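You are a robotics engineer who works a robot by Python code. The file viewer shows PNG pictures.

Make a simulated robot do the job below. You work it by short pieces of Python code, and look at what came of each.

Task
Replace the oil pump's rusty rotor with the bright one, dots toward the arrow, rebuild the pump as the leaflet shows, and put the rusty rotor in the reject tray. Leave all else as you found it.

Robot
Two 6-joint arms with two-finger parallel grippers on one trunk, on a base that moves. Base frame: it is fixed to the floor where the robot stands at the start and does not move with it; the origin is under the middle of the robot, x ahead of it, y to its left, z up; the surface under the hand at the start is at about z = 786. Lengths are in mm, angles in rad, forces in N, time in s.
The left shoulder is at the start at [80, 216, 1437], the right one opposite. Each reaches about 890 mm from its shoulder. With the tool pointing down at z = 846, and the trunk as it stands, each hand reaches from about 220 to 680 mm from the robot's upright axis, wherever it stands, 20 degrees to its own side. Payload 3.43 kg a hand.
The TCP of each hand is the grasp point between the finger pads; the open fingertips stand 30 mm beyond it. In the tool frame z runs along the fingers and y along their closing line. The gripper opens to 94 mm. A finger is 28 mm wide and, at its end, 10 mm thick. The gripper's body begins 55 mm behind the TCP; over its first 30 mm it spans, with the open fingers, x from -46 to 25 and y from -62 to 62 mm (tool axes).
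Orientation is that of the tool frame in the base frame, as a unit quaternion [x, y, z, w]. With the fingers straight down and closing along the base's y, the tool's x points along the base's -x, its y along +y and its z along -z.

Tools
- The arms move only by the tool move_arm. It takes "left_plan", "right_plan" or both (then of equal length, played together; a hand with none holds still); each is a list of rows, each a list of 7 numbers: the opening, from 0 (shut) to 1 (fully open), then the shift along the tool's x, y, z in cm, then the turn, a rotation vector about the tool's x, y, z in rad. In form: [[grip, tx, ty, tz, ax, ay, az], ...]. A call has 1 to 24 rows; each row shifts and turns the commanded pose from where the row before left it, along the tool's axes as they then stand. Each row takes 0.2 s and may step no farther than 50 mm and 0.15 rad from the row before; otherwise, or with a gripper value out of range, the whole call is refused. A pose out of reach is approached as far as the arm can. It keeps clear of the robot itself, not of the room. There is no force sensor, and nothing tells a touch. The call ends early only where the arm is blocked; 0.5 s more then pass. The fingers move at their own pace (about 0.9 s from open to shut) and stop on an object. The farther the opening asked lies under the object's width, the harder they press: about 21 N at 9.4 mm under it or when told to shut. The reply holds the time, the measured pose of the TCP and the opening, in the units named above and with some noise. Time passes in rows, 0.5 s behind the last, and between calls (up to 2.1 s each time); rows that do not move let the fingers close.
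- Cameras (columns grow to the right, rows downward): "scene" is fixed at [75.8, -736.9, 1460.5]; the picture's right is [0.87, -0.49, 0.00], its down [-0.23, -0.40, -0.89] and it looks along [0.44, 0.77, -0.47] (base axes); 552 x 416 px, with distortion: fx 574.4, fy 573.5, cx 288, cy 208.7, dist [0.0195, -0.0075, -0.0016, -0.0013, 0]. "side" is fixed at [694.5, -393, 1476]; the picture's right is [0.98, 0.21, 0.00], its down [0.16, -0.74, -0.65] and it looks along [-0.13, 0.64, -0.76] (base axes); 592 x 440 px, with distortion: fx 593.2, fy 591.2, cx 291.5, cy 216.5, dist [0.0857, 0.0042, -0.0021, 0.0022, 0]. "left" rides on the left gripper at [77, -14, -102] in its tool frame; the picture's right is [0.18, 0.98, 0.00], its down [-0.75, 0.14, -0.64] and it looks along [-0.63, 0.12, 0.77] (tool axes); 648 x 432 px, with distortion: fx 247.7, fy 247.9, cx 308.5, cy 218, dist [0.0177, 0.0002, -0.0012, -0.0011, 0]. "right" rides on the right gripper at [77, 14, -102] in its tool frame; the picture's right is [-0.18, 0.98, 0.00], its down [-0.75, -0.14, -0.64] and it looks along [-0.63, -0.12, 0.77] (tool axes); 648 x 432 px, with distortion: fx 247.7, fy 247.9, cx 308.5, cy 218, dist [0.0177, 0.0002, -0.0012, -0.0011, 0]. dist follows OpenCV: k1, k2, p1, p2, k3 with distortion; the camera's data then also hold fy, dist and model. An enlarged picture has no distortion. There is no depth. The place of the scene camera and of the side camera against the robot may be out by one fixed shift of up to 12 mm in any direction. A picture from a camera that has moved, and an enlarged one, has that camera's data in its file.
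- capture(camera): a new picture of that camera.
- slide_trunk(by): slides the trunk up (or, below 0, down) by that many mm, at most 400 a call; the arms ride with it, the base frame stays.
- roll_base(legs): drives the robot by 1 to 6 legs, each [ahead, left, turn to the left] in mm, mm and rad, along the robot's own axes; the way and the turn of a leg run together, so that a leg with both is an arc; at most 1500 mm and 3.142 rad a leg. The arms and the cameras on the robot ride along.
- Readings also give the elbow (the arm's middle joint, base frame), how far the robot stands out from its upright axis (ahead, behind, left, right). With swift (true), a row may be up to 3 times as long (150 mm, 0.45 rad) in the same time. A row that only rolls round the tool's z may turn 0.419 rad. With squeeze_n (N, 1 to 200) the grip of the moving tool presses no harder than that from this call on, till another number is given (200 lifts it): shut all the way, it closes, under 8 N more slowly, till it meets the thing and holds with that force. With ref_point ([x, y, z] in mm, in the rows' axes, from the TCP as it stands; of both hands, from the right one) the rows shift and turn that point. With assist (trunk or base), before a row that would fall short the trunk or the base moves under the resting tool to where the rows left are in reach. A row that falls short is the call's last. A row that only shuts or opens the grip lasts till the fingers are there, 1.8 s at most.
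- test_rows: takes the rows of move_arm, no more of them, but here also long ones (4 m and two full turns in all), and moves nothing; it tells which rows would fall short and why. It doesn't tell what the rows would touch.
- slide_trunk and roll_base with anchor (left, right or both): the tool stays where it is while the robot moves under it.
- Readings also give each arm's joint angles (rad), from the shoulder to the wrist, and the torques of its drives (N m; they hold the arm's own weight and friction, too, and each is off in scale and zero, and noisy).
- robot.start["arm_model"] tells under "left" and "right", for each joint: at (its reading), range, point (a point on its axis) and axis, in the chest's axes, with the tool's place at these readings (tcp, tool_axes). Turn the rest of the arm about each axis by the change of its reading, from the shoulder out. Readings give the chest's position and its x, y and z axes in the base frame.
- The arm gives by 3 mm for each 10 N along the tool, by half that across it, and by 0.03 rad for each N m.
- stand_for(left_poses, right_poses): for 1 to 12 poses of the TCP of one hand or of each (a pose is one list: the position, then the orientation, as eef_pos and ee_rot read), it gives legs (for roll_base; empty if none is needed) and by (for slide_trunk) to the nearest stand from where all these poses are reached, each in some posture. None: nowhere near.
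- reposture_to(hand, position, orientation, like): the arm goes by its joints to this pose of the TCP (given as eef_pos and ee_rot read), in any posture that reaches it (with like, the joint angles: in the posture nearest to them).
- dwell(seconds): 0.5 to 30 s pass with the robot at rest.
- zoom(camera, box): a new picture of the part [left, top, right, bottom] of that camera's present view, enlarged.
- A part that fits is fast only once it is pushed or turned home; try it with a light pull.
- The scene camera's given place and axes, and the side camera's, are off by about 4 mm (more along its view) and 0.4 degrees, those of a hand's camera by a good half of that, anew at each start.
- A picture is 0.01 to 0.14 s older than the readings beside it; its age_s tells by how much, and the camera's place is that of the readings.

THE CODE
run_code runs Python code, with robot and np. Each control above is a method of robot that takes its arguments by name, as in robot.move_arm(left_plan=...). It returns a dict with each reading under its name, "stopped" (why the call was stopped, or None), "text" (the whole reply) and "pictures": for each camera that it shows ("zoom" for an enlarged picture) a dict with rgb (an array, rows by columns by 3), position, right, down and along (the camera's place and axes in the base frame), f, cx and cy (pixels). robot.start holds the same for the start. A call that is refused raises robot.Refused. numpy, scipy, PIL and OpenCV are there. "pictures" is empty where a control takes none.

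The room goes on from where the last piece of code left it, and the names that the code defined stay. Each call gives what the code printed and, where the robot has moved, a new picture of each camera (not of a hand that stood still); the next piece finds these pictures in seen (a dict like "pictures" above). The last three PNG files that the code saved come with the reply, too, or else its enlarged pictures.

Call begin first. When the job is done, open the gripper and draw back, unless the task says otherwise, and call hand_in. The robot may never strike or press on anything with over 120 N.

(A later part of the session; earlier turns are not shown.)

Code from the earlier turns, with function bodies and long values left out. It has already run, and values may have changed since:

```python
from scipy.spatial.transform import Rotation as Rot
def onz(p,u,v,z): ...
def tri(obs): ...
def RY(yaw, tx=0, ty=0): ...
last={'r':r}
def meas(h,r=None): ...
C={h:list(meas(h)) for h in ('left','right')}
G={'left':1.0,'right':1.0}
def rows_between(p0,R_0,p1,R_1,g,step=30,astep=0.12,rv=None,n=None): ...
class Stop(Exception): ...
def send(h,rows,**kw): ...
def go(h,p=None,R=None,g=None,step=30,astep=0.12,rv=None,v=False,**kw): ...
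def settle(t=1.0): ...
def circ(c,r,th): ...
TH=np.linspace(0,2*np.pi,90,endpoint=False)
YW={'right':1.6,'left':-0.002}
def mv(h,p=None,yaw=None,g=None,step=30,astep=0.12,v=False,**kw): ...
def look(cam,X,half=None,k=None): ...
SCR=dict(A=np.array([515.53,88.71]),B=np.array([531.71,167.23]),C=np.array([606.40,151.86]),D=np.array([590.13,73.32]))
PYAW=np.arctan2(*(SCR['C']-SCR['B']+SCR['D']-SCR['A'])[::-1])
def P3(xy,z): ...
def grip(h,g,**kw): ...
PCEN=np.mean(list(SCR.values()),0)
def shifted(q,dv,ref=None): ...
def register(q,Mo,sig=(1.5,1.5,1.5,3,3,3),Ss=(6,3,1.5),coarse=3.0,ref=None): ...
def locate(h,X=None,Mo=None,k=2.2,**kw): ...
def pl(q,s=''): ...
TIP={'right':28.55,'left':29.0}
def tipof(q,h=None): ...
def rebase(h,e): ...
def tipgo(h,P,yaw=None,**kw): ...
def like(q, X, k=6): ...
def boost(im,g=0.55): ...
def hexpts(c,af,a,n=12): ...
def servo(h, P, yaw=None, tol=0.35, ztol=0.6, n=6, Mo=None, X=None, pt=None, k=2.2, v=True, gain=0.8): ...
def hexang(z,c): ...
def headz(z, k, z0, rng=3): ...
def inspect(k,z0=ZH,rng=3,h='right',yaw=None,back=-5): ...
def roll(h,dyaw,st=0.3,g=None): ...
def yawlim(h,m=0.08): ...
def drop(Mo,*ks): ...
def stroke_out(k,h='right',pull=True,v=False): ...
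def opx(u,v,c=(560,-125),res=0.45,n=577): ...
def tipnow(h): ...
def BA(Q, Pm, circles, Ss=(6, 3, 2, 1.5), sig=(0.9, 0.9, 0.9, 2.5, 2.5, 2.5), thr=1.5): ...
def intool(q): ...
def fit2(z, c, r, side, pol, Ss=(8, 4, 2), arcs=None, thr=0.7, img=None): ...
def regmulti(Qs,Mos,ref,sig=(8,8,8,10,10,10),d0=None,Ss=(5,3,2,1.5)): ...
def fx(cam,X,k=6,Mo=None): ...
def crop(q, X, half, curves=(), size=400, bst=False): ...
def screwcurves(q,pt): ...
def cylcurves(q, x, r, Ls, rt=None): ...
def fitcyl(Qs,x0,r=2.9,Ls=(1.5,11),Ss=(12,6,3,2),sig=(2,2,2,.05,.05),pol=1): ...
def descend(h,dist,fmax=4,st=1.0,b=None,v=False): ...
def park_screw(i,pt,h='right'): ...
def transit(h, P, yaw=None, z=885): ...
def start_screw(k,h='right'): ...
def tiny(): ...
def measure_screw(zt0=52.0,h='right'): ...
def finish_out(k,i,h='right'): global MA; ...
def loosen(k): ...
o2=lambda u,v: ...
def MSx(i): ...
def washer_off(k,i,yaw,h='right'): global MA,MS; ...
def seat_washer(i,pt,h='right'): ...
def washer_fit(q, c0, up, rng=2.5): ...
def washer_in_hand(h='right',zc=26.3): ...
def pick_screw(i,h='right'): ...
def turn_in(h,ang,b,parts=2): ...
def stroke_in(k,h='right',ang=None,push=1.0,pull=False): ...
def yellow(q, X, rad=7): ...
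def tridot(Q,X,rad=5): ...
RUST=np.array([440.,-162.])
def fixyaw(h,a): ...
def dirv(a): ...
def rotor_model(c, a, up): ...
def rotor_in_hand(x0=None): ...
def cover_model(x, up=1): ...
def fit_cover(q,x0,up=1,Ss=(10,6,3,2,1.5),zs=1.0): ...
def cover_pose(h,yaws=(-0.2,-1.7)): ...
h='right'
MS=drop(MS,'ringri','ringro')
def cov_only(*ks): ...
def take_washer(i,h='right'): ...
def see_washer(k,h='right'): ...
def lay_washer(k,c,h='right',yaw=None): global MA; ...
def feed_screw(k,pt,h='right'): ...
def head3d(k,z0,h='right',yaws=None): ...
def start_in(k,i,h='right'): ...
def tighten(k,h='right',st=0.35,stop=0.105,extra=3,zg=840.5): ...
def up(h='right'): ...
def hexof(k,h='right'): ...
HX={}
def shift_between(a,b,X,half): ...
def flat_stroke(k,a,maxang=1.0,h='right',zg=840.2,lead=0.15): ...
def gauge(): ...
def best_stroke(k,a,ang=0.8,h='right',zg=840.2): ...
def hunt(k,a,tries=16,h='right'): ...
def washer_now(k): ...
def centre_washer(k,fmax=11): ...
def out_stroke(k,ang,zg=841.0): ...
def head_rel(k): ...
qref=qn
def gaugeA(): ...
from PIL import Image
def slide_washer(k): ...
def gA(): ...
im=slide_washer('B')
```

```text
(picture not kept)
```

```python
grip(h,18/94,squeeze_n=200)
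start_screw('B'); n=tighten('B',stop=0.09,extra=2,zg=841.0); up()
if n<2:
    start_screw('B'); n=tighten('B',stop=0.09,extra=2,zg=841.0); up()
gA()
a=hexof('B')
for i in range(4):
    a2=hunt('B',a); da=(a-a2+0.06)%(np.pi/3)-0.06; a=a2
    if da<0.05 and i>0: break
HX['B']=a
gA(); gauge(); tiny()
```

```text
B err [0.2 0.4 0.3] w0 8.3 0.4:0.02/7.9 0.7:0.01/7.9 1.1:0.05/7.9 1.4:0.07/7.9 1.8:0.09/7.9 2.1:0.08/7.9 2.5:0.09/8.0 2.8:0.11/8.0 3.2:0.11/8.3
{'A': 0.07, 'B': 0.21, 'C': 0.22, 'D': 0.09}
  good [8.6, 8.2, 8.0, 8.0, 8.0, 8.1, 8.5] [np.float64(0.05), np.float64(0.05), np.float64(0.17), np.float64(0.17), np.float64(0.2), np.float64(0.18)]
B [8.5, 8.5, 8.6, 8.6, 8.2, 8.0] screw 0.15
  good [8.3, 7.7, 7.7, 8.1, 8.7] [np.float64(-0.01), np.float64(0.06), np.float64(0.06), np.float64(0.1)]
B [8.4, 8.4, 8.0, 8.6, 7.8, 7.8, 8.5, 7.7] screw 0.12
  good [8.5, 8.0, 8.0, 8.1, 8.2] [np.float64(0.0), np.float64(0.06), np.float64(0.08), np.float64(0.08)]
B [8.2, 7.9, 8.3, 8.0] screw 0.09
  good [8.8, 8.7, 8.0, 8.0, 8.1, 8.4] [np.float64(0.03), np.float64(-0.01), np.float64(0.07), np.float64(0.09), np.float64(0.12)]
B [8.0, 8.7, 8.7, 8.5, 8.1, 8.0] screw 0.09
{'A': 0.07, 'B': 0.25, 'C': 0.22, 'D': 0.09}
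heads lower than at the start by (mm) {'B': np.float32(0.09), 'C': np.float32(0.09), 'D': np.float32(0.03)} cover [0.16 0.08] [0.31 0.31]
at 3355 s; pictures: scene, right, side, t.png
```

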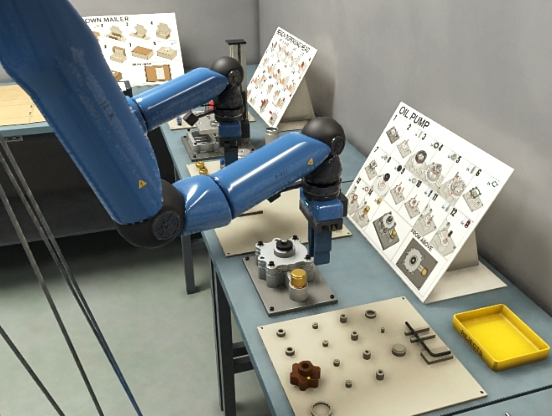

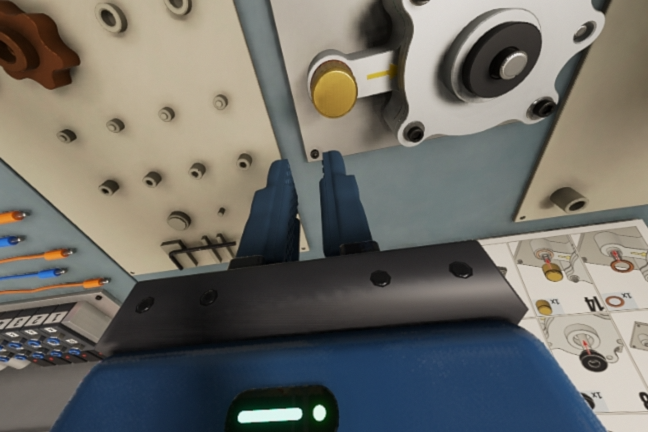

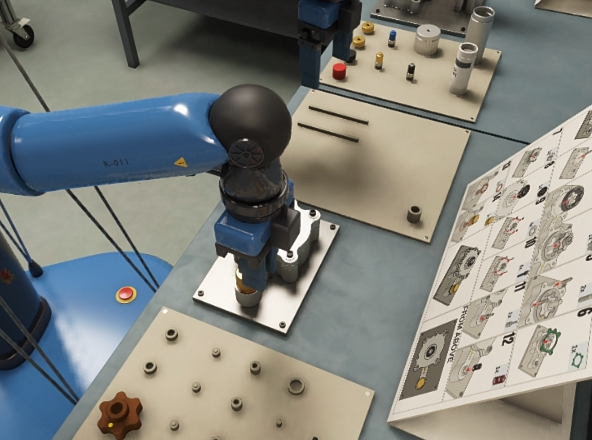

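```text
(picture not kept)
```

```python
r=robot.zoom(camera='scene',box=[335,95,520,310]); Image.fromarray(r['pictures']['zoom']['rgb']).save('leaf.png')
r=robot.zoom(camera='scene',box=[430,285,552,385]); Image.fromarray(r['pictures']['zoom']['rgb']).save('tray.png')
r=robot.zoom(camera='side',box=[185,170,355,340]); Image.fromarray(r['pictures']['zoom']['rgb']).save('pump.png')
```

```text
at 3355 s; pictures: leaf.png, tray.png, pump.png
```

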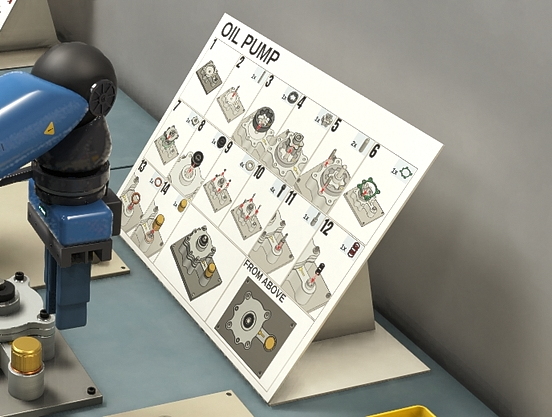

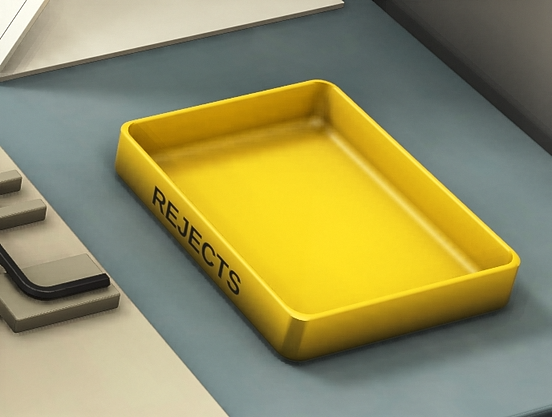

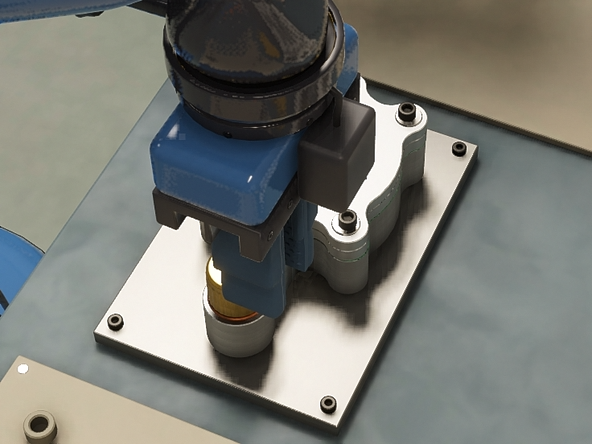

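```python
transit(h,[620,-230],PYAW,z=930)
tipgo(h,[620,-230,930],PYAW+np.pi/2*1.0)
r=last['r']; print({k:v for k,v in r.items() if k not in('text','pictures')})
```

```text
{'stopped': None, 'clock': 3361.5, 'left_eef_pos': [579.6, 400.6, 930.2], 'left_ee_rot': [0.197, 0.98, -0.001, 0.001], 'left_grip_width': 79.8, 'left_joint angles': [0.086, 0.243, 0.0, 1.585, 0.003, -1.826, -0.478], 'left_joint torques': [0.14, 11.74, -0.15, 6.69, 0.1, -0.01, 0.0], 'left_elbow': [260.9, 372.4, 1090.9], 'right_eef_pos': [611.7, -231.5, 960.9], 'right_ee_rot': [-0.622, 0.783, -0.001, -0.002], 'right_grip_width': 18.4, 'right_joint angles': [0.333, 0.426, 0.0, 1.408, -0.003, -1.836, -1.679], 'right_joint torques': [0.62, 15.06, -0.03, 6.47, 0.09, -0.21, -0.12], 'right_elbow': [310.8, -128.6, 1114.7], "right joints allow a turn about the tool's z of": [4.538, -1.222], 'trunk travel left (down, up)': [-766.0, 74.0], 'robot x, y, heading': [59.0, 147.9, -0.001], 'stands out': [605.0, 393.0, 354.0, 479.0], 'chest position': [61.9, 149.6, 1433.2], 'chest axes': [[1.0, -0.0031, -0.0003], [0.0031, 1.0, 0.0], [0.0003, 0.0, 1.0]]}
at 3361 s; pictures: scene, right, side
```

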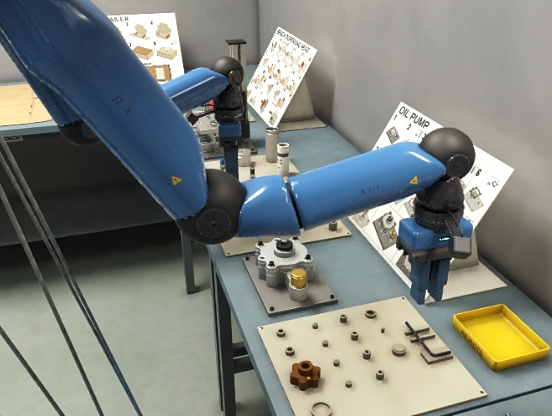

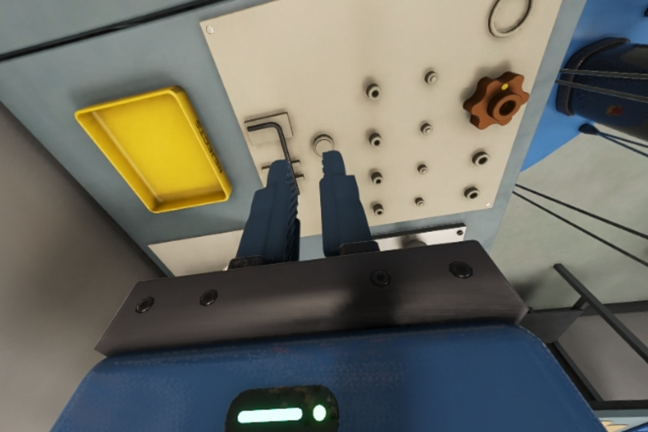

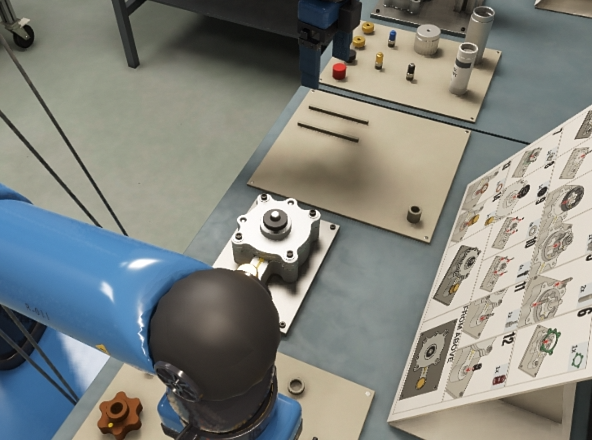

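```python
print('C',C[h][0].round(1),C[h][1].as_quat().round(4),'meas',meas(h)[0])
print(list(MS.keys()))
q=locate(h,P3([520,-130],795),MS,k=1.5); print('e',q['e'].round(1),'etcp',q['etcp'].round(1),'ecam',q['ecam'].round(1),q['a'].round(1),q['fit'])
qr=look(h,P3([805,-235],800),k=2.5); qs=fx('scene',P3([805,-235],800),k=4)
Image.fromarray(qr['rgb']).save('tr1.png'); Image.fromarray(qs['rgb']).save('tr2.png'); tiny()
```

```text
C [ 620.  -230.   958.6] [-0.632  0.775  0.     0.   ] meas [ 611.7 -231.5  960.9]
['so0', 'so1', 'so2', 'so3', 'g3', 'e1ei', 'e1eo', 'e0ei', 'e0eo', 'pispi', 'pispo', 'ringri', 'ringro', 'g0', 'g1', 'g2']
e [-7.9 -1.4  0.1] etcp [-8.4 -1.6  2.4] ecam [-8.7 -2.8  2.3] [ -5.5   7.  -23.3] (0.21, 540)
at 3361 s; pictures: tr1.png, tr2.png, t.png
```

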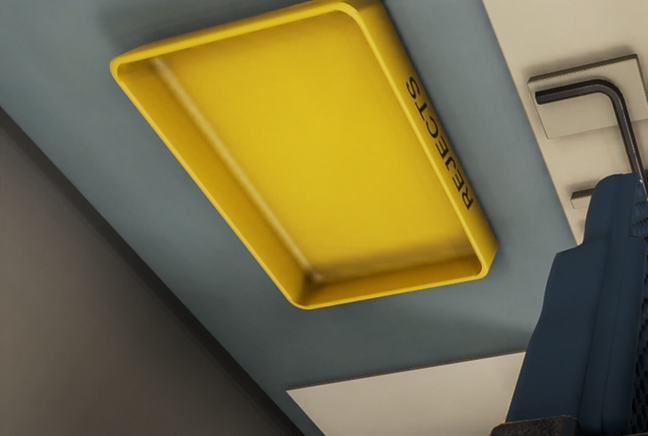

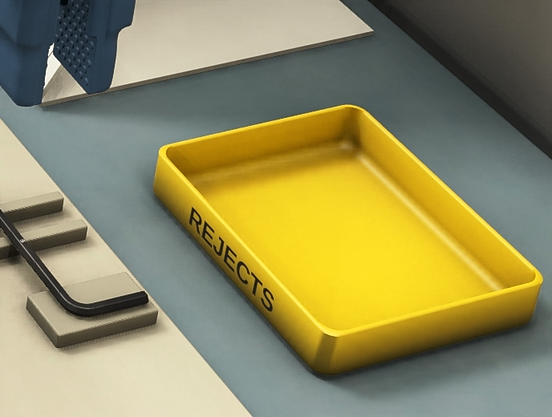

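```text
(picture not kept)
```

```python
def reset(h,n=4):
    P=[];Rs=[]
    for i in range(n):
        r=send(h,[[float(G[h]),0,0,0,0,0,0]]); p,R=meas(h,r); P.append(p); Rs.append(R)
    C[h]=[np.mean(P,0),Rot.concatenate(Rs).mean()]
    print('reset',C[h][0].round(1),((RY(YW[h]).inv()*C[h][1]).as_rotvec()*1000).round(1))
reset(h); go(h,C[h][0],RY(YW[h]))
qr=look(h,P3([805,-235],800),k=2.5); 
Image.fromarray(qr['rgb']).save('tr1.png')
pose=lambda p,yaw: list(map(float,p))+list(map(float,RY(yaw).as_quat()))
print(robot.stand_for(right_poses=[pose([800,-235,835],PYAW),pose([800,-235,900],PYAW),pose([440,-162,835],PYAW),pose([440,-162,900],PYAW)])['text'])
print(robot.stand_for(right_poses=[pose([800,-235,835],PYAW),pose([800,-235,900],PYAW)])['text'])
tiny()
```

```text
reset [ 611.5 -231.5  960.8] [-2.5  3.1 26.4]
legs: [[150.0, -75.0, 0.0]]
by: -100.0
legs: [[150.0, -75.0, 0.0], [0.0, 0.0, 0.262]]
by: -100.0
at 3363 s; pictures: scene, side, tr1.png, t.png
```

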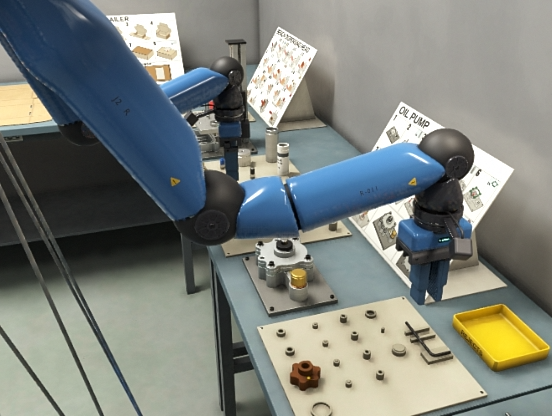

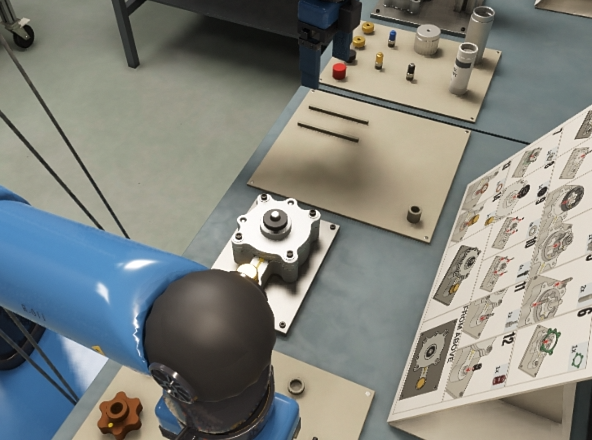

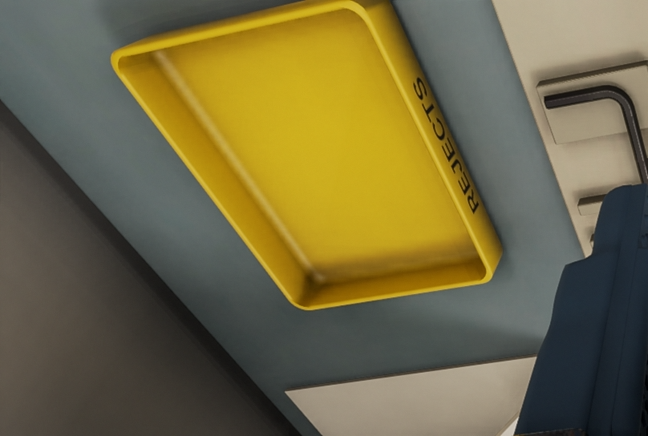

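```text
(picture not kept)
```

```python
cs={'farR':((113,58),(541,280)),'nearR':((355,3),(330,334)),'nearL':((489,278),(161,148)),'farL':((301,309),(353,105)),'standcorner':((285,391),(374,32))}
TR={}
for k,(a,b) in cs.items():
    X,res=tri([(qr,*a),(qs,*b)]); TR[k]=X; print(k,X.round(1),np.round(res,1), 'scene@z808',onz(qs,*b,808).round(1))
TC=np.mean([TR[k] for k in ('farR','nearR','nearL','farL')],0); print('centre',TC.round(1))
print('near corner bottom',onz(qs,326,375,783).round(1))
s=robot.capture(camera='side')['pictures']['side']; s2=robot.capture(camera='scene')['pictures']['scene']
for (u,v) in [(208,250),(240,340),(268,410)]: print('bench edge',onz(s2,u,v,783).round(0))
```

```text
farR [ 825.7 -318.5  803.2] [0.5 0.5] scene@z808 [ 819.3 -321.8  808. ]
nearR [ 723.2 -297.8  803.5] [0.8 0.8] scene@z808 [ 717.8 -300.7  808. ]
nearL [ 750.5 -173.5  802.6] [0. 0.] scene@z808 [ 744.9 -178.2  808. ]
farL [ 853.8 -193.3  801.3] [0.5 0.5] scene@z808 [ 845. -199.  808.]
standcorner [ 939.8 -135.3  776.7] [0.2 0.2] scene@z808 [ 899.5 -163.5  808. ]
centre [ 788.3 -245.8  802.6]
near corner bottom [ 722.5 -299.8  783. ]
bench edge [459. 300. 783.]
bench edge [392.  -8. 783.]
bench edge [ 361. -173.  783.]
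at 3363 s; pictures: none, as the robot has not moved
```

```python
tipgo(h,[420,-200,960],PYAW)
p1=robot.capture(camera='right')['pictures']['right']
tipgo(h,[400,-120,960],PYAW-0.6)
p2=robot.capture(camera='right')['pictures']['right']
Image.fromarray(p1['rgb']).save('f1.png'); Image.fromarray(p2['rgb']).save('f2.png'); tiny()
print(last['r']['stands out'])
```

```text
[567.0, 393.0, 354.0, 377.0]
at 3367 s; pictures: scene, right, side, f1.png, f2.png, t.png
```

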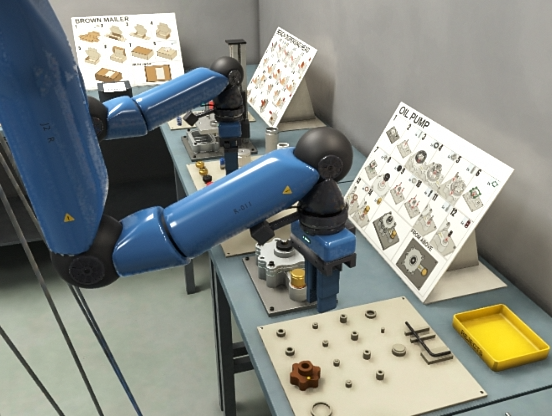

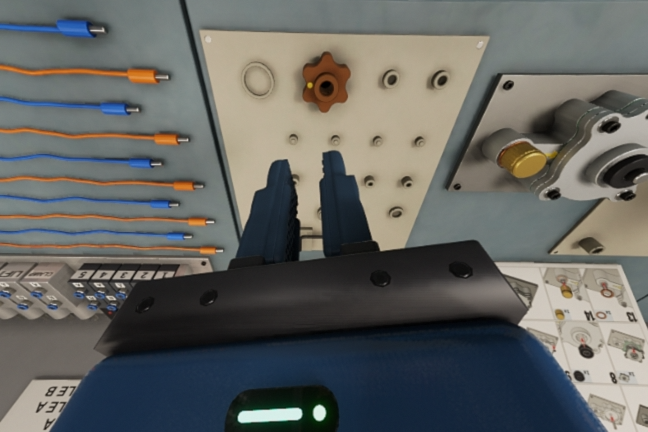

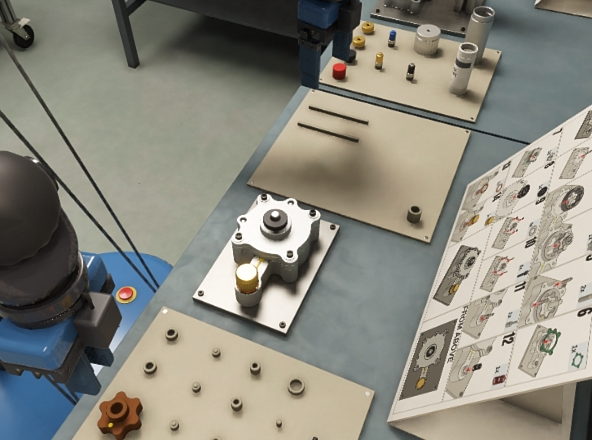

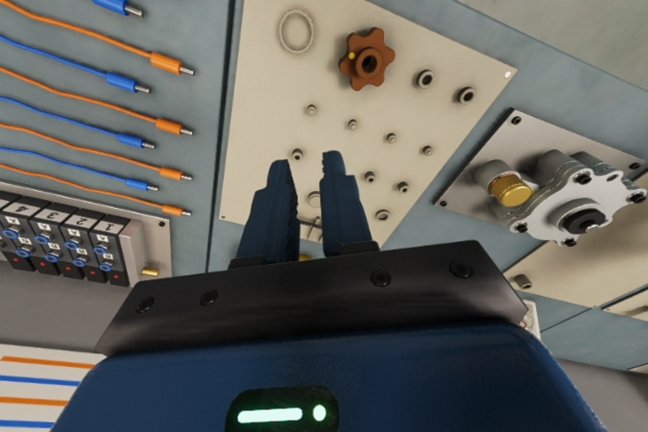

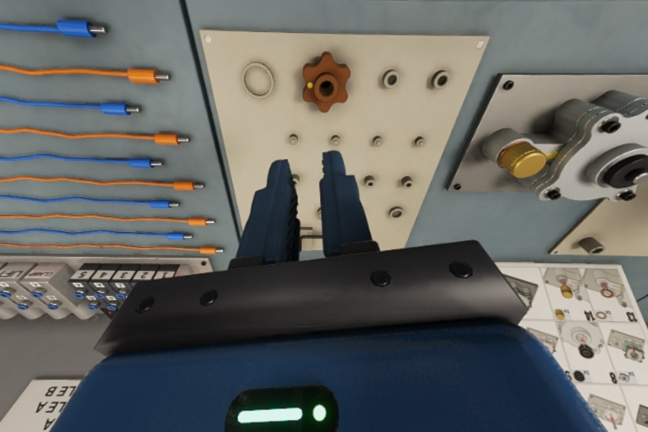

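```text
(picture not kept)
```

```python
tipgo(h,[400,-120,960],PYAW+2.6)
p1=robot.capture(camera='right')['pictures']['right']
tipgo(h,[330,-260,960],PYAW+1.7)
p2=robot.capture(camera='right')['pictures']['right']
Image.fromarray(p1['rgb']).save('f1.png'); tiny()
print(last['r']['stands out'])
```

```text
[567.0, 393.0, 354.0, 586.0]
at 3374 s; pictures: scene, right, side, f1.png, t.png
```

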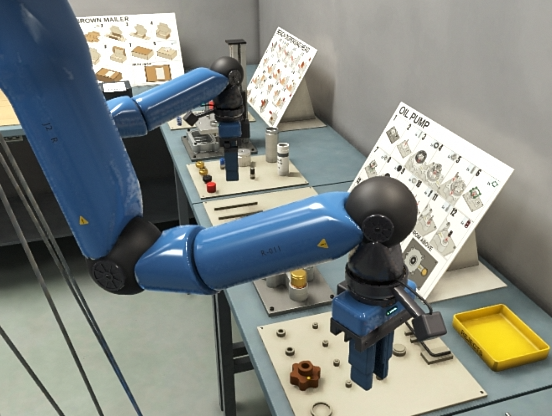

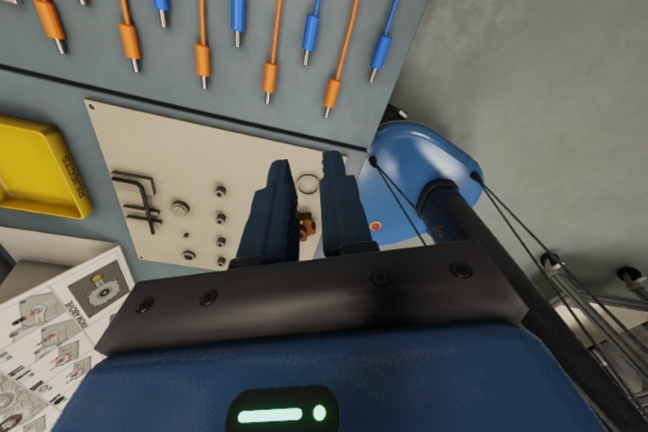

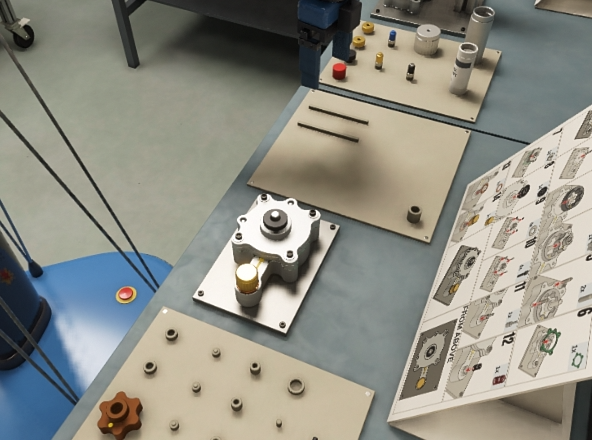

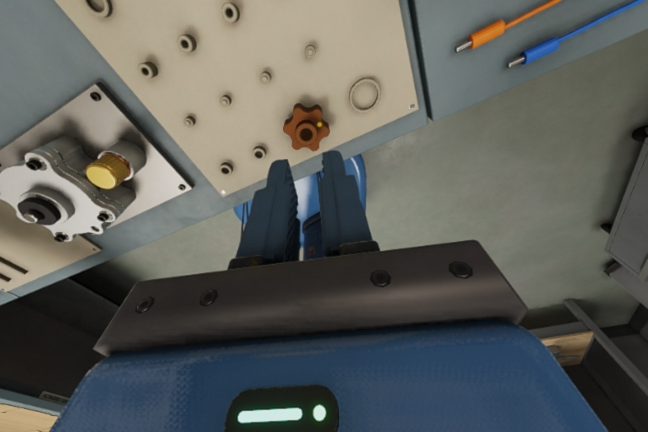

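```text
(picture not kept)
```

```python
s=robot.capture(camera='side')['pictures']['side']
X,res=tri([(s,126,295),(p2,376,226)]); print('estop',X.round(0),res)
for z in (X[2]-20,):
    print('outline right cam',[onz(p2,u,v,z)[:2].round(0).tolist() for u,v in [(378,130),(400,123),(425,127),(455,148),(478,168),(481,185),(380,248),(410,240)]])
    print('outline side',[onz(s,u,v,z)[:2].round(0).tolist() for u,v in [(45,266),(90,255),(130,252),(160,258),(172,266)]])
print('rod foot',[onz(p2,u,v,X[2])[:2].round(0).tolist() for u,v in [(373,160),(476,177)]])
print('edge p2',[onz(p2,u,v,783)[:2].round(0).tolist() for u,v in [(428,0),(388,105),(368,148),(352,190)]])
print('edge side',[onz(s,u,v,783)[:2].round(0).tolist() for u,v in [(301,87),(240,173),(172,268),(50,439)]])
print('dark thing on floor',onz(p2,400,113,0).round(0),onz(p2,385,115,100).round(0))
r=robot.zoom(camera='right',box=[330,60,510,180]); Image.fromarray(r['pictures']['zoom']['rgb']).save('f1.png'); tiny()
```

```text
estop [138. 297. 262.] [4.2398011201583055, 4.239801120158188]
outline right cam [[200.0, -110.0], [133.0, -134.0], [47.0, -122.0], [-79.0, -50.0], [-192.0, 25.0], [-236.0, 98.0], [82.0, 458.0], [-47.0, 401.0]]
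outline side [[-97.0, 347.0], [-3.0, 402.0], [93.0, 432.0], [175.0, 430.0], [214.0, 412.0]]
rod foot [[203.0, -11.0], [-187.0, 51.0]]
edge p2 [[324.0, -420.0], [340.0, -334.0], [353.0, -285.0], [365.0, -223.0]]
edge side [[523.0, 503.0], [470.0, 260.0], [426.0, 56.0], [371.0, -200.0]]
dark thing on floor [ 58. -93.   0.] [ 146. -115.  100.]
at 3374 s; pictures: f1.png, t.png
```

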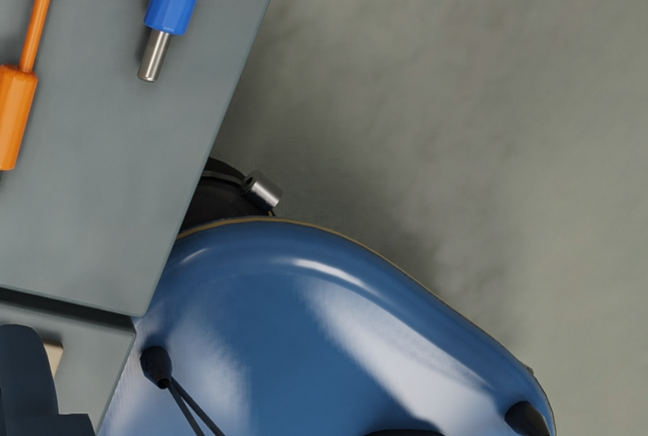

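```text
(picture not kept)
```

```python
tipgo(h,[440,-200,930],PYAW)
reset('left',2)
RL=Rot.from_rotvec([0,-0.7,0])*C['left'][1]
rows=rows_between(*C['left'],np.array([620,400,1080.]),RL,G['left'],30,0.12,None)
t=robot.test_rows(left_plan=rows); print(t['text'])
```

```text
reset [579.6 400.6 930.2] [ 1.6 -2.4 -3.2]
every row is in reach
at 3378 s; pictures: scene, right, side
```

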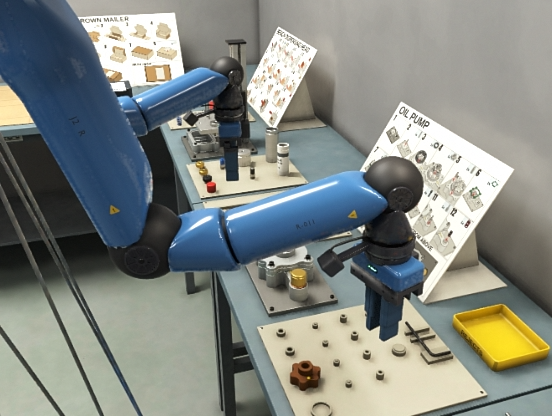

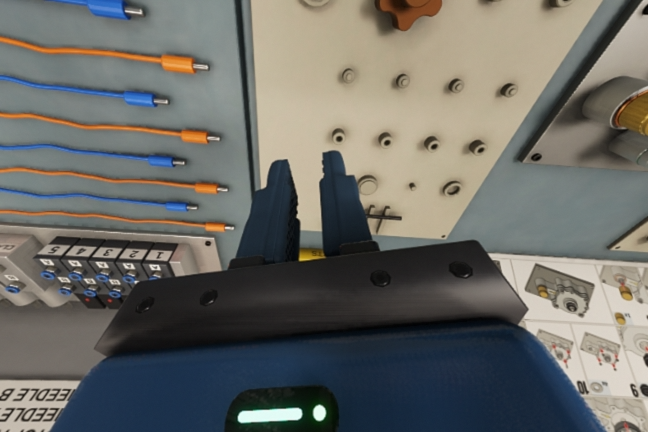

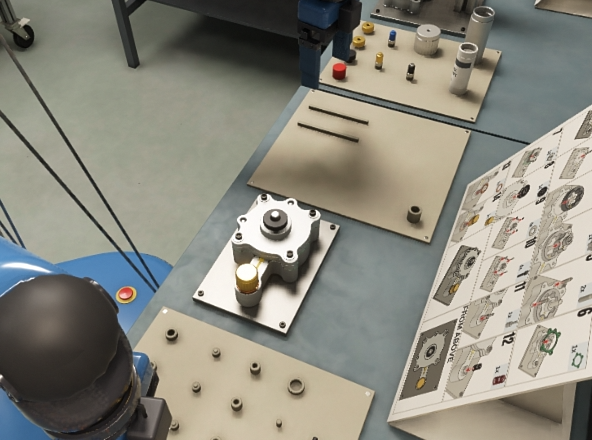

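```python
go('left',np.array([620,400,1080.]),RL)
print('left',meas('left')[0])
p,R=meas(h); print('right meas',p,'cmd',C[h][0].round(1),'rot err mrad',((R*C[h][1].inv()).as_rotvec()*1000).round(1),YW[h],last['r']['right_joint angles'])
grip(h,40/94,squeeze_n=200); tipgo(h,P3(RUST,870),PYAW)
q=locate(h,P3([500,-150],795),MS,k=1.5); print('e',q['e'].round(1),'etcp',q['etcp'].round(1),'ecam',q['ecam'].round(1),q['a'].round(1),q['fit'])
z=like(q,P3(RUST,810),k=3); im=crop(z,P3(RUST,808),45,[circ(P3(RUST,817),11.8,TH)],450); Image.fromarray(im).save('ru.png'); tiny()
```

```text
left [ 619.6  401.3 1080.7]
right meas [ 516.5 -245.2  945.6] cmd [ 440.  -200.   958.5] rot err mrad [ -3.8 -17.8 269.2] -0.20319830219740428 [0.443, 0.176, 0.0, 1.719, 0.003, -1.878, -0.513]
e [-3.5  1.   1.3] etcp [ 67.2 -47.  -13.7] ecam [ 66.3 -49.4 -13.1] [ -3.9  -8.9 180.5] (1.61, 52)
at 3382 s; pictures: scene, right, left, side, ru.png, t.png
```

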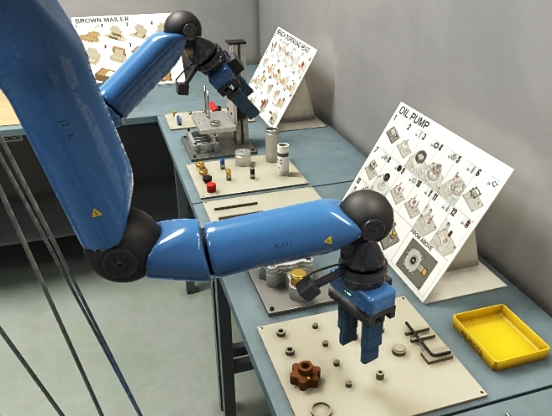

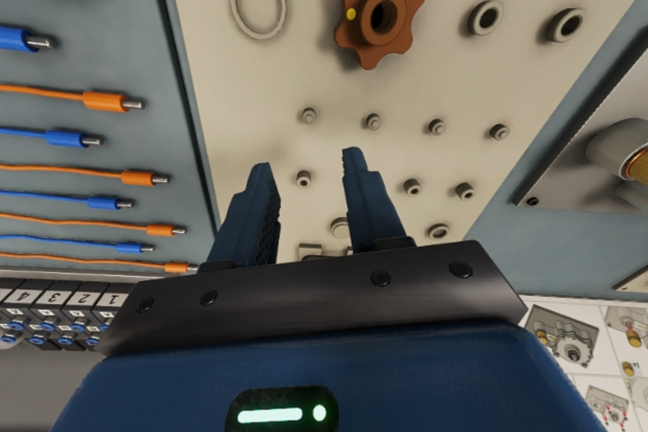

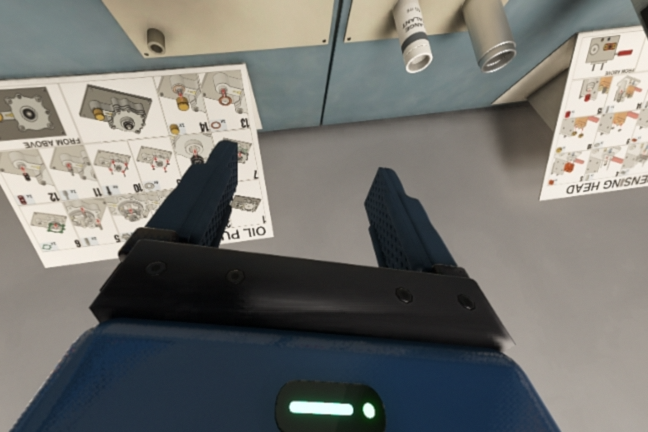

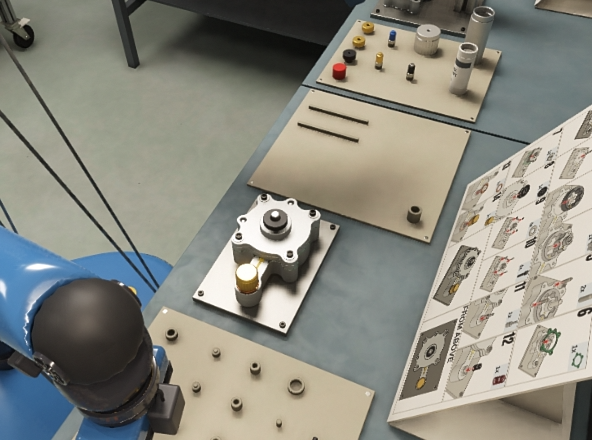

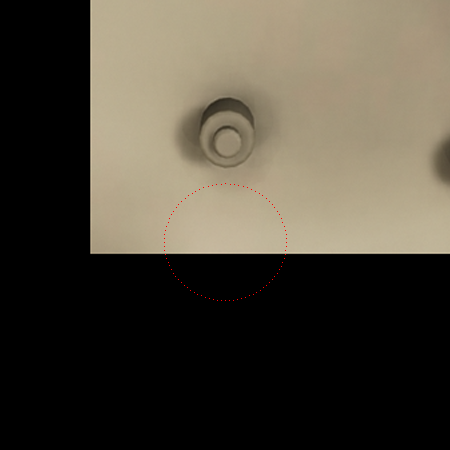

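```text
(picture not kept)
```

```python
def chk(h,tol=5):
    p,R=meas(h); e=p-C[h][0]; a=(R*C[h][1].inv()).as_rotvec()*1000
    print('chk',p,'e',e.round(1),'a',a.round(0))
    if np.linalg.norm(e)>tol or np.linalg.norm(a)>25: print(last['r']['text']); raise Stop('off')
p,R=meas(h); xx=R.apply([-1,0,0]); YW[h]=float(np.arctan2(xx[1],xx[0])); reset(h)
go(h,C[h][0]+[0,0,20],RY(YW[h])); chk(h)
tipgo(h,P3(RUST,870),PYAW); chk(h)
q=locate(h,P3([500,-150],795),MS,k=1.5); print('e',q['e'].round(1),'etcp',q['etcp'].round(1),'ecam',q['ecam'].round(1),q['a'].round(1),q['fit'])
z=like(q,P3(RUST,810),k=3); im=crop(z,P3(RUST,808),45,[circ(P3(RUST,817),11.8,TH)],450); Image.fromarray(im).save('ru.png'); tiny()
```

```text
reset [ 506.5 -209.1  885.2] [  4.5 -13.9   2.1]
chk [ 505.3 -209.   905. ] e [-1.2  0.1 -0.2] a [  0. -10.  -0.]
chk [ 438.8 -164.1  898.8] e [-1.2 -2.1  0.3] a [-6. -1.  3.]
e [-0.6 -1.9 -0.6] etcp [-1.2 -2.3  0.3] ecam [-0.2 -3.  -0.1] [-5.5  1.8  3. ] (0.19, 540)
at 3385 s; pictures: scene, right, side, ru.png, t.png
```

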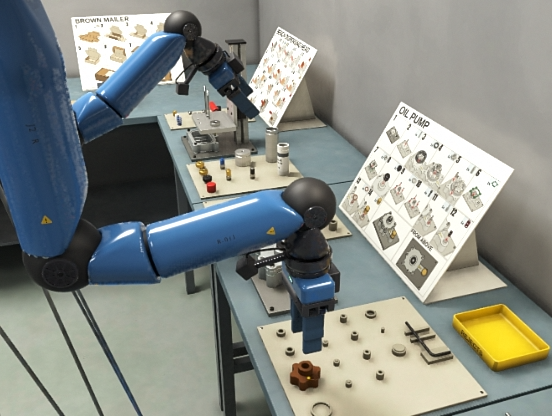

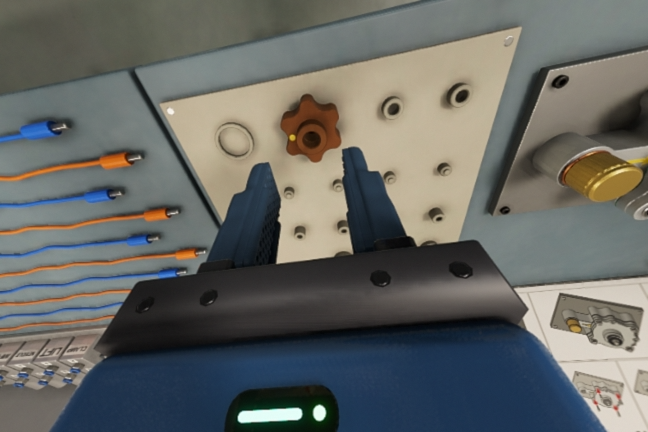

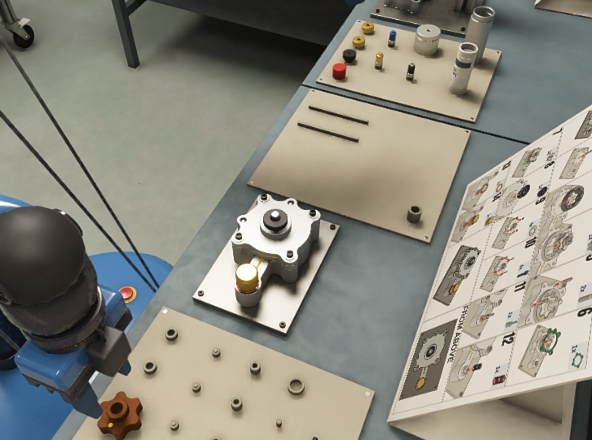

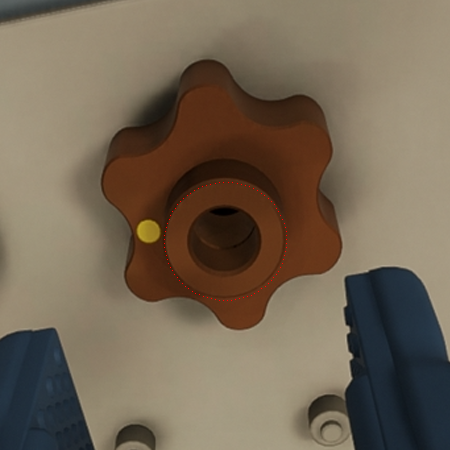

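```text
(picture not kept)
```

```python
rebase(h,q['e']); grip(h,38/94)
q=servo(h,P3(RUST,825),PYAW,tol=0.8,ztol=1,Mo=MS,X=P3([490,-150],795),k=1.5,v=True,n=4)
tipgo(h,P3(RUST,812),PYAW,step=7); d,w=descend(h,4.5,4,1.5); print(d,w.round(1)); chk(h)
print('width',grip(h,0,squeeze_n=200)); mv(h,C[h][0]+[0,0,10],step=5); mv(h,C[h][0]+[0,0,55]); chk(h); print(last['r']['right_grip_width'])
z=fx('scene',P3(RUST,850),k=4); Image.fromarray(z['rgb']).save('ru.png'); tiny()
```

```text
servo [ 0.36  1.32 -0.99] [-3.9  2.6  3.5] (0.25, 445)
  servo [ 0.29  0.58 -0.76] [-4.4  6.9  3.8] (0.17, 434)
4.5 [-0.2  0.1  0.  -0.1]
chk [ 438.1 -161.7  836.9] e [-1.9  0.3  0.9] a [-6.  1.  3.]
width 23.8
chk [ 438.8 -163.   901. ] e [-1.2 -1.  -0. ] a [-4.  0.  3.]
23.7
at 3393 s; pictures: scene, right, side, ru.png, t.png
```

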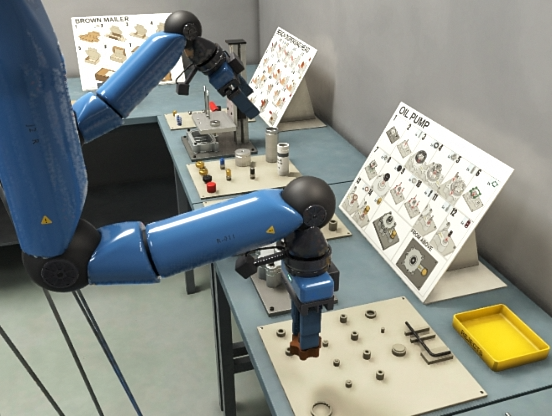

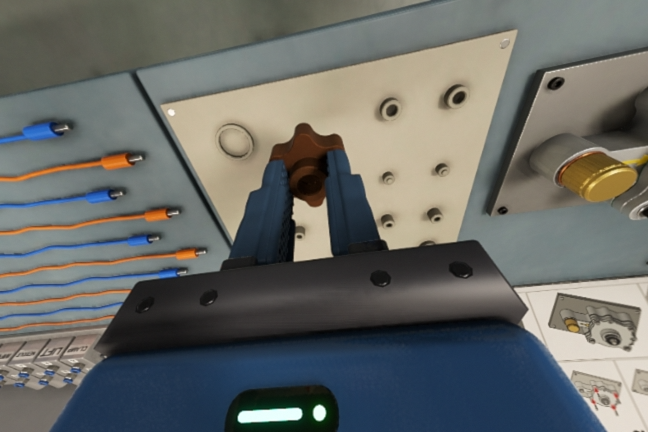

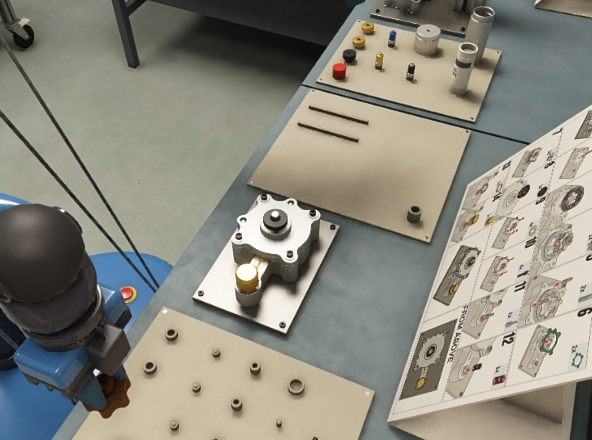

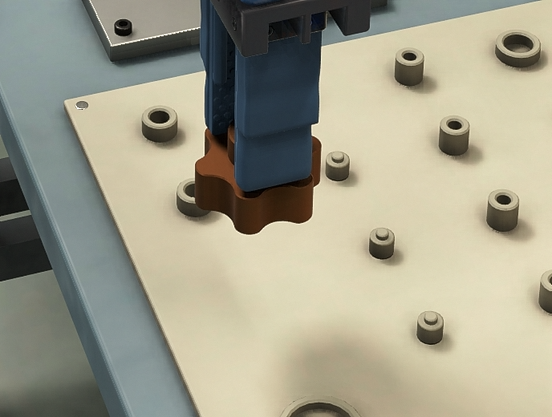

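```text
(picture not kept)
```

```python
tipgo(h,[650,-235,885],PYAW,step=25); chk(h)
r=robot.roll_base(legs=[[65,0,0]]); last['r']=r; print(r['stopped'],r['robot x, y, heading'],r['right_eef_pos'],r['left_eef_pos'],r['right_grip_width'])
reset(h); tiny()
```

```text
chk [ 651.  -234.2  915. ] e [1.  0.8 1.4] a [-6. -1.  3.]
None [123.7, 148.8, 0.001] [717.1, -234.6, 913.3] [687.3, 400.6, 1079.4] 23.7
reset [ 715.9 -234.   915.9] [-0.6 -6.  -2.9]
at 3398 s; pictures: scene, right, left, side, t.png
```

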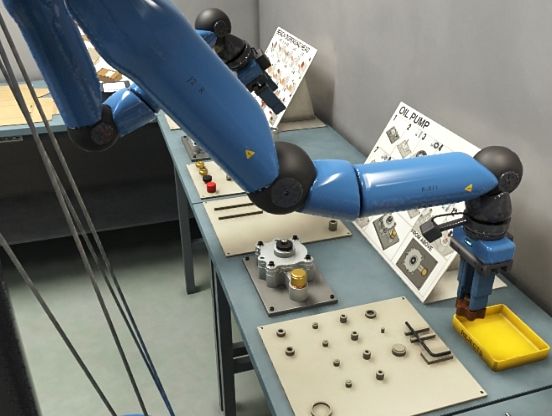

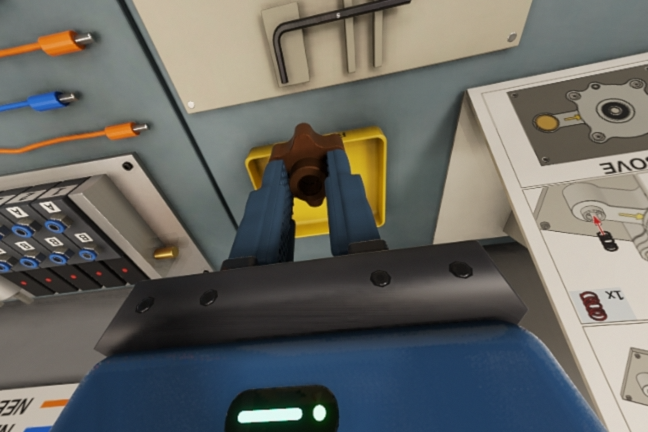

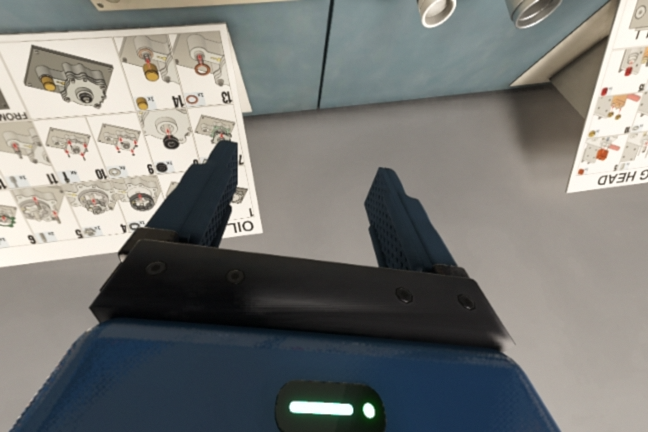

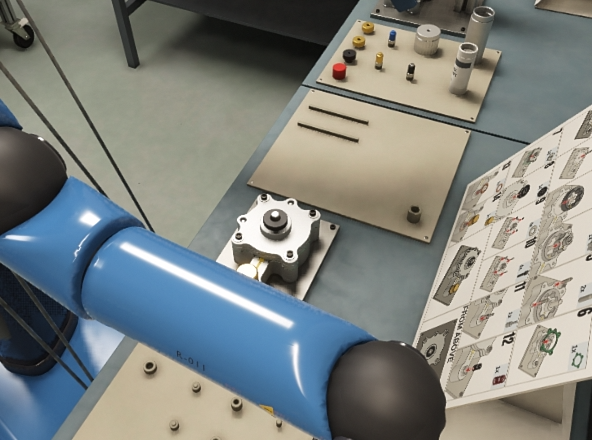

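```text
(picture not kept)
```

```python
tipgo(h,[735,-240,880],PYAW); chk(h)
r=robot.slide_trunk(by=-125,anchor='right'); last['r']=r; print(r['stopped'],r['chest position'],r['right_eef_pos'],r['left_eef_pos'],r['right_elbow'],r['left_elbow'],r['right_grip_width'])
reset(h)
P1=np.array([786,-245,880+TIP[h]]); P2=np.array([786,-245,800+TIP[h]])
rows=rows_between(*C[h],P1,RY(PYAW),0,30,0.12,None)+rows_between(P1,RY(PYAW),P2,RY(PYAW),0,30,0.12,None)
print(robot.test_rows(right_plan=rows)['text']); tiny()
```

```text
chk [ 734.2 -240.2  906.8] e [-0.8 -0.2 -1.8] a [-0.  0.  3.]
None [126.4, 148.7, 1310.1] [733.6, -238.6, 908.3] [687.7, 399.7, 954.6] [435.8, -139.7, 1041.1] [276.4, 373.2, 954.5] 23.7
reset [ 733.6 -238.6  907.9] [ 0.   0.  -2.9]
every row is in reach
at 3402 s; pictures: scene, right, left, side, t.png
```

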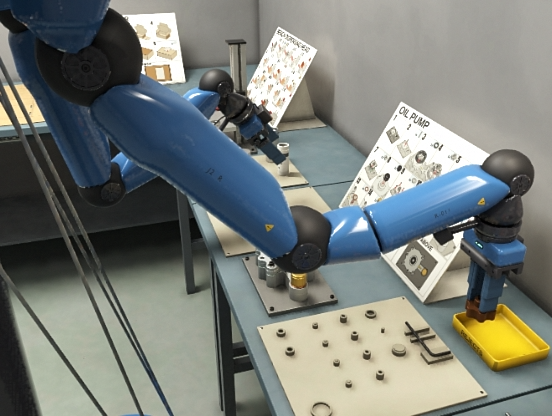

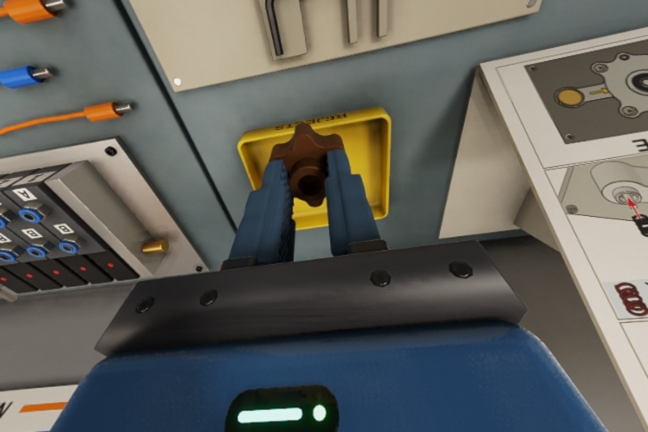

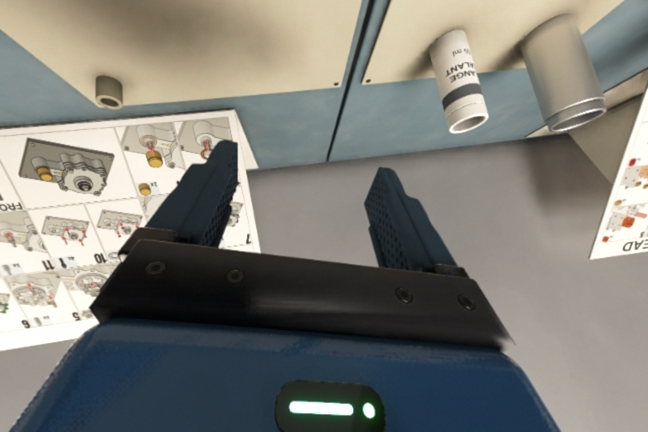

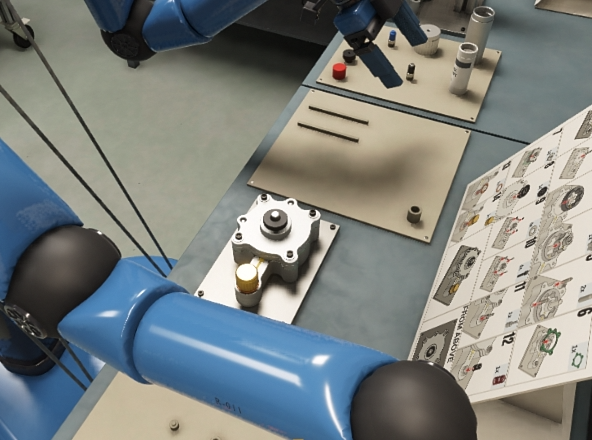

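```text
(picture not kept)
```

```python
tipgo(h,[786,-245,880],PYAW,step=20); chk(h)
tipgo(h,[786,-245,830],PYAW,step=15); chk(h)
z=fx('scene',P3([788,-246],805),k=4); Image.fromarray(z['rgb']).save('ru.png'); tiny()
```

```text
chk [ 786.2 -245.4  908. ] e [ 0.2 -0.4 -0.6] a [ 2.  2. -5.]
chk [ 788.  -247.4  856.1] e [ 2.  -2.4 -2.5] a [ 2. -0. -3.]
at 3405 s; pictures: scene, right, side, ru.png, t.png
```

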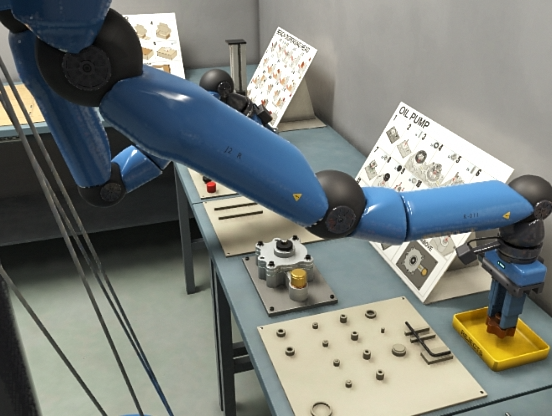

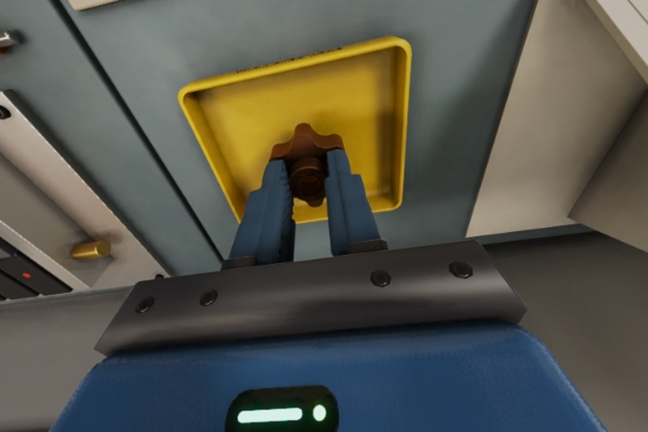

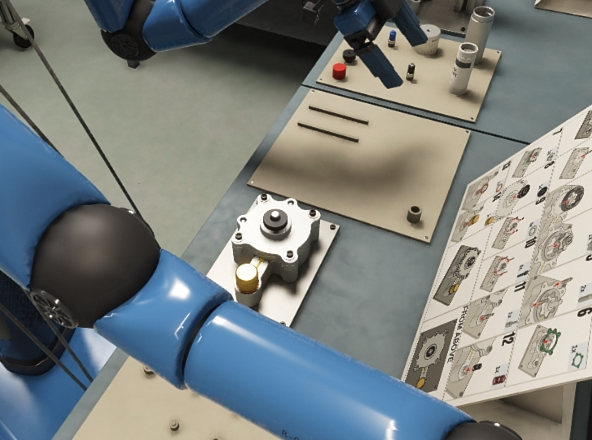

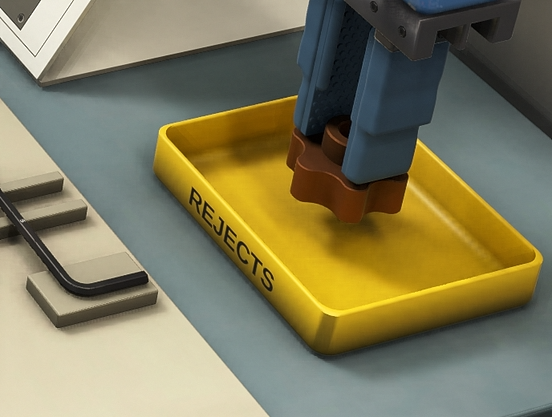

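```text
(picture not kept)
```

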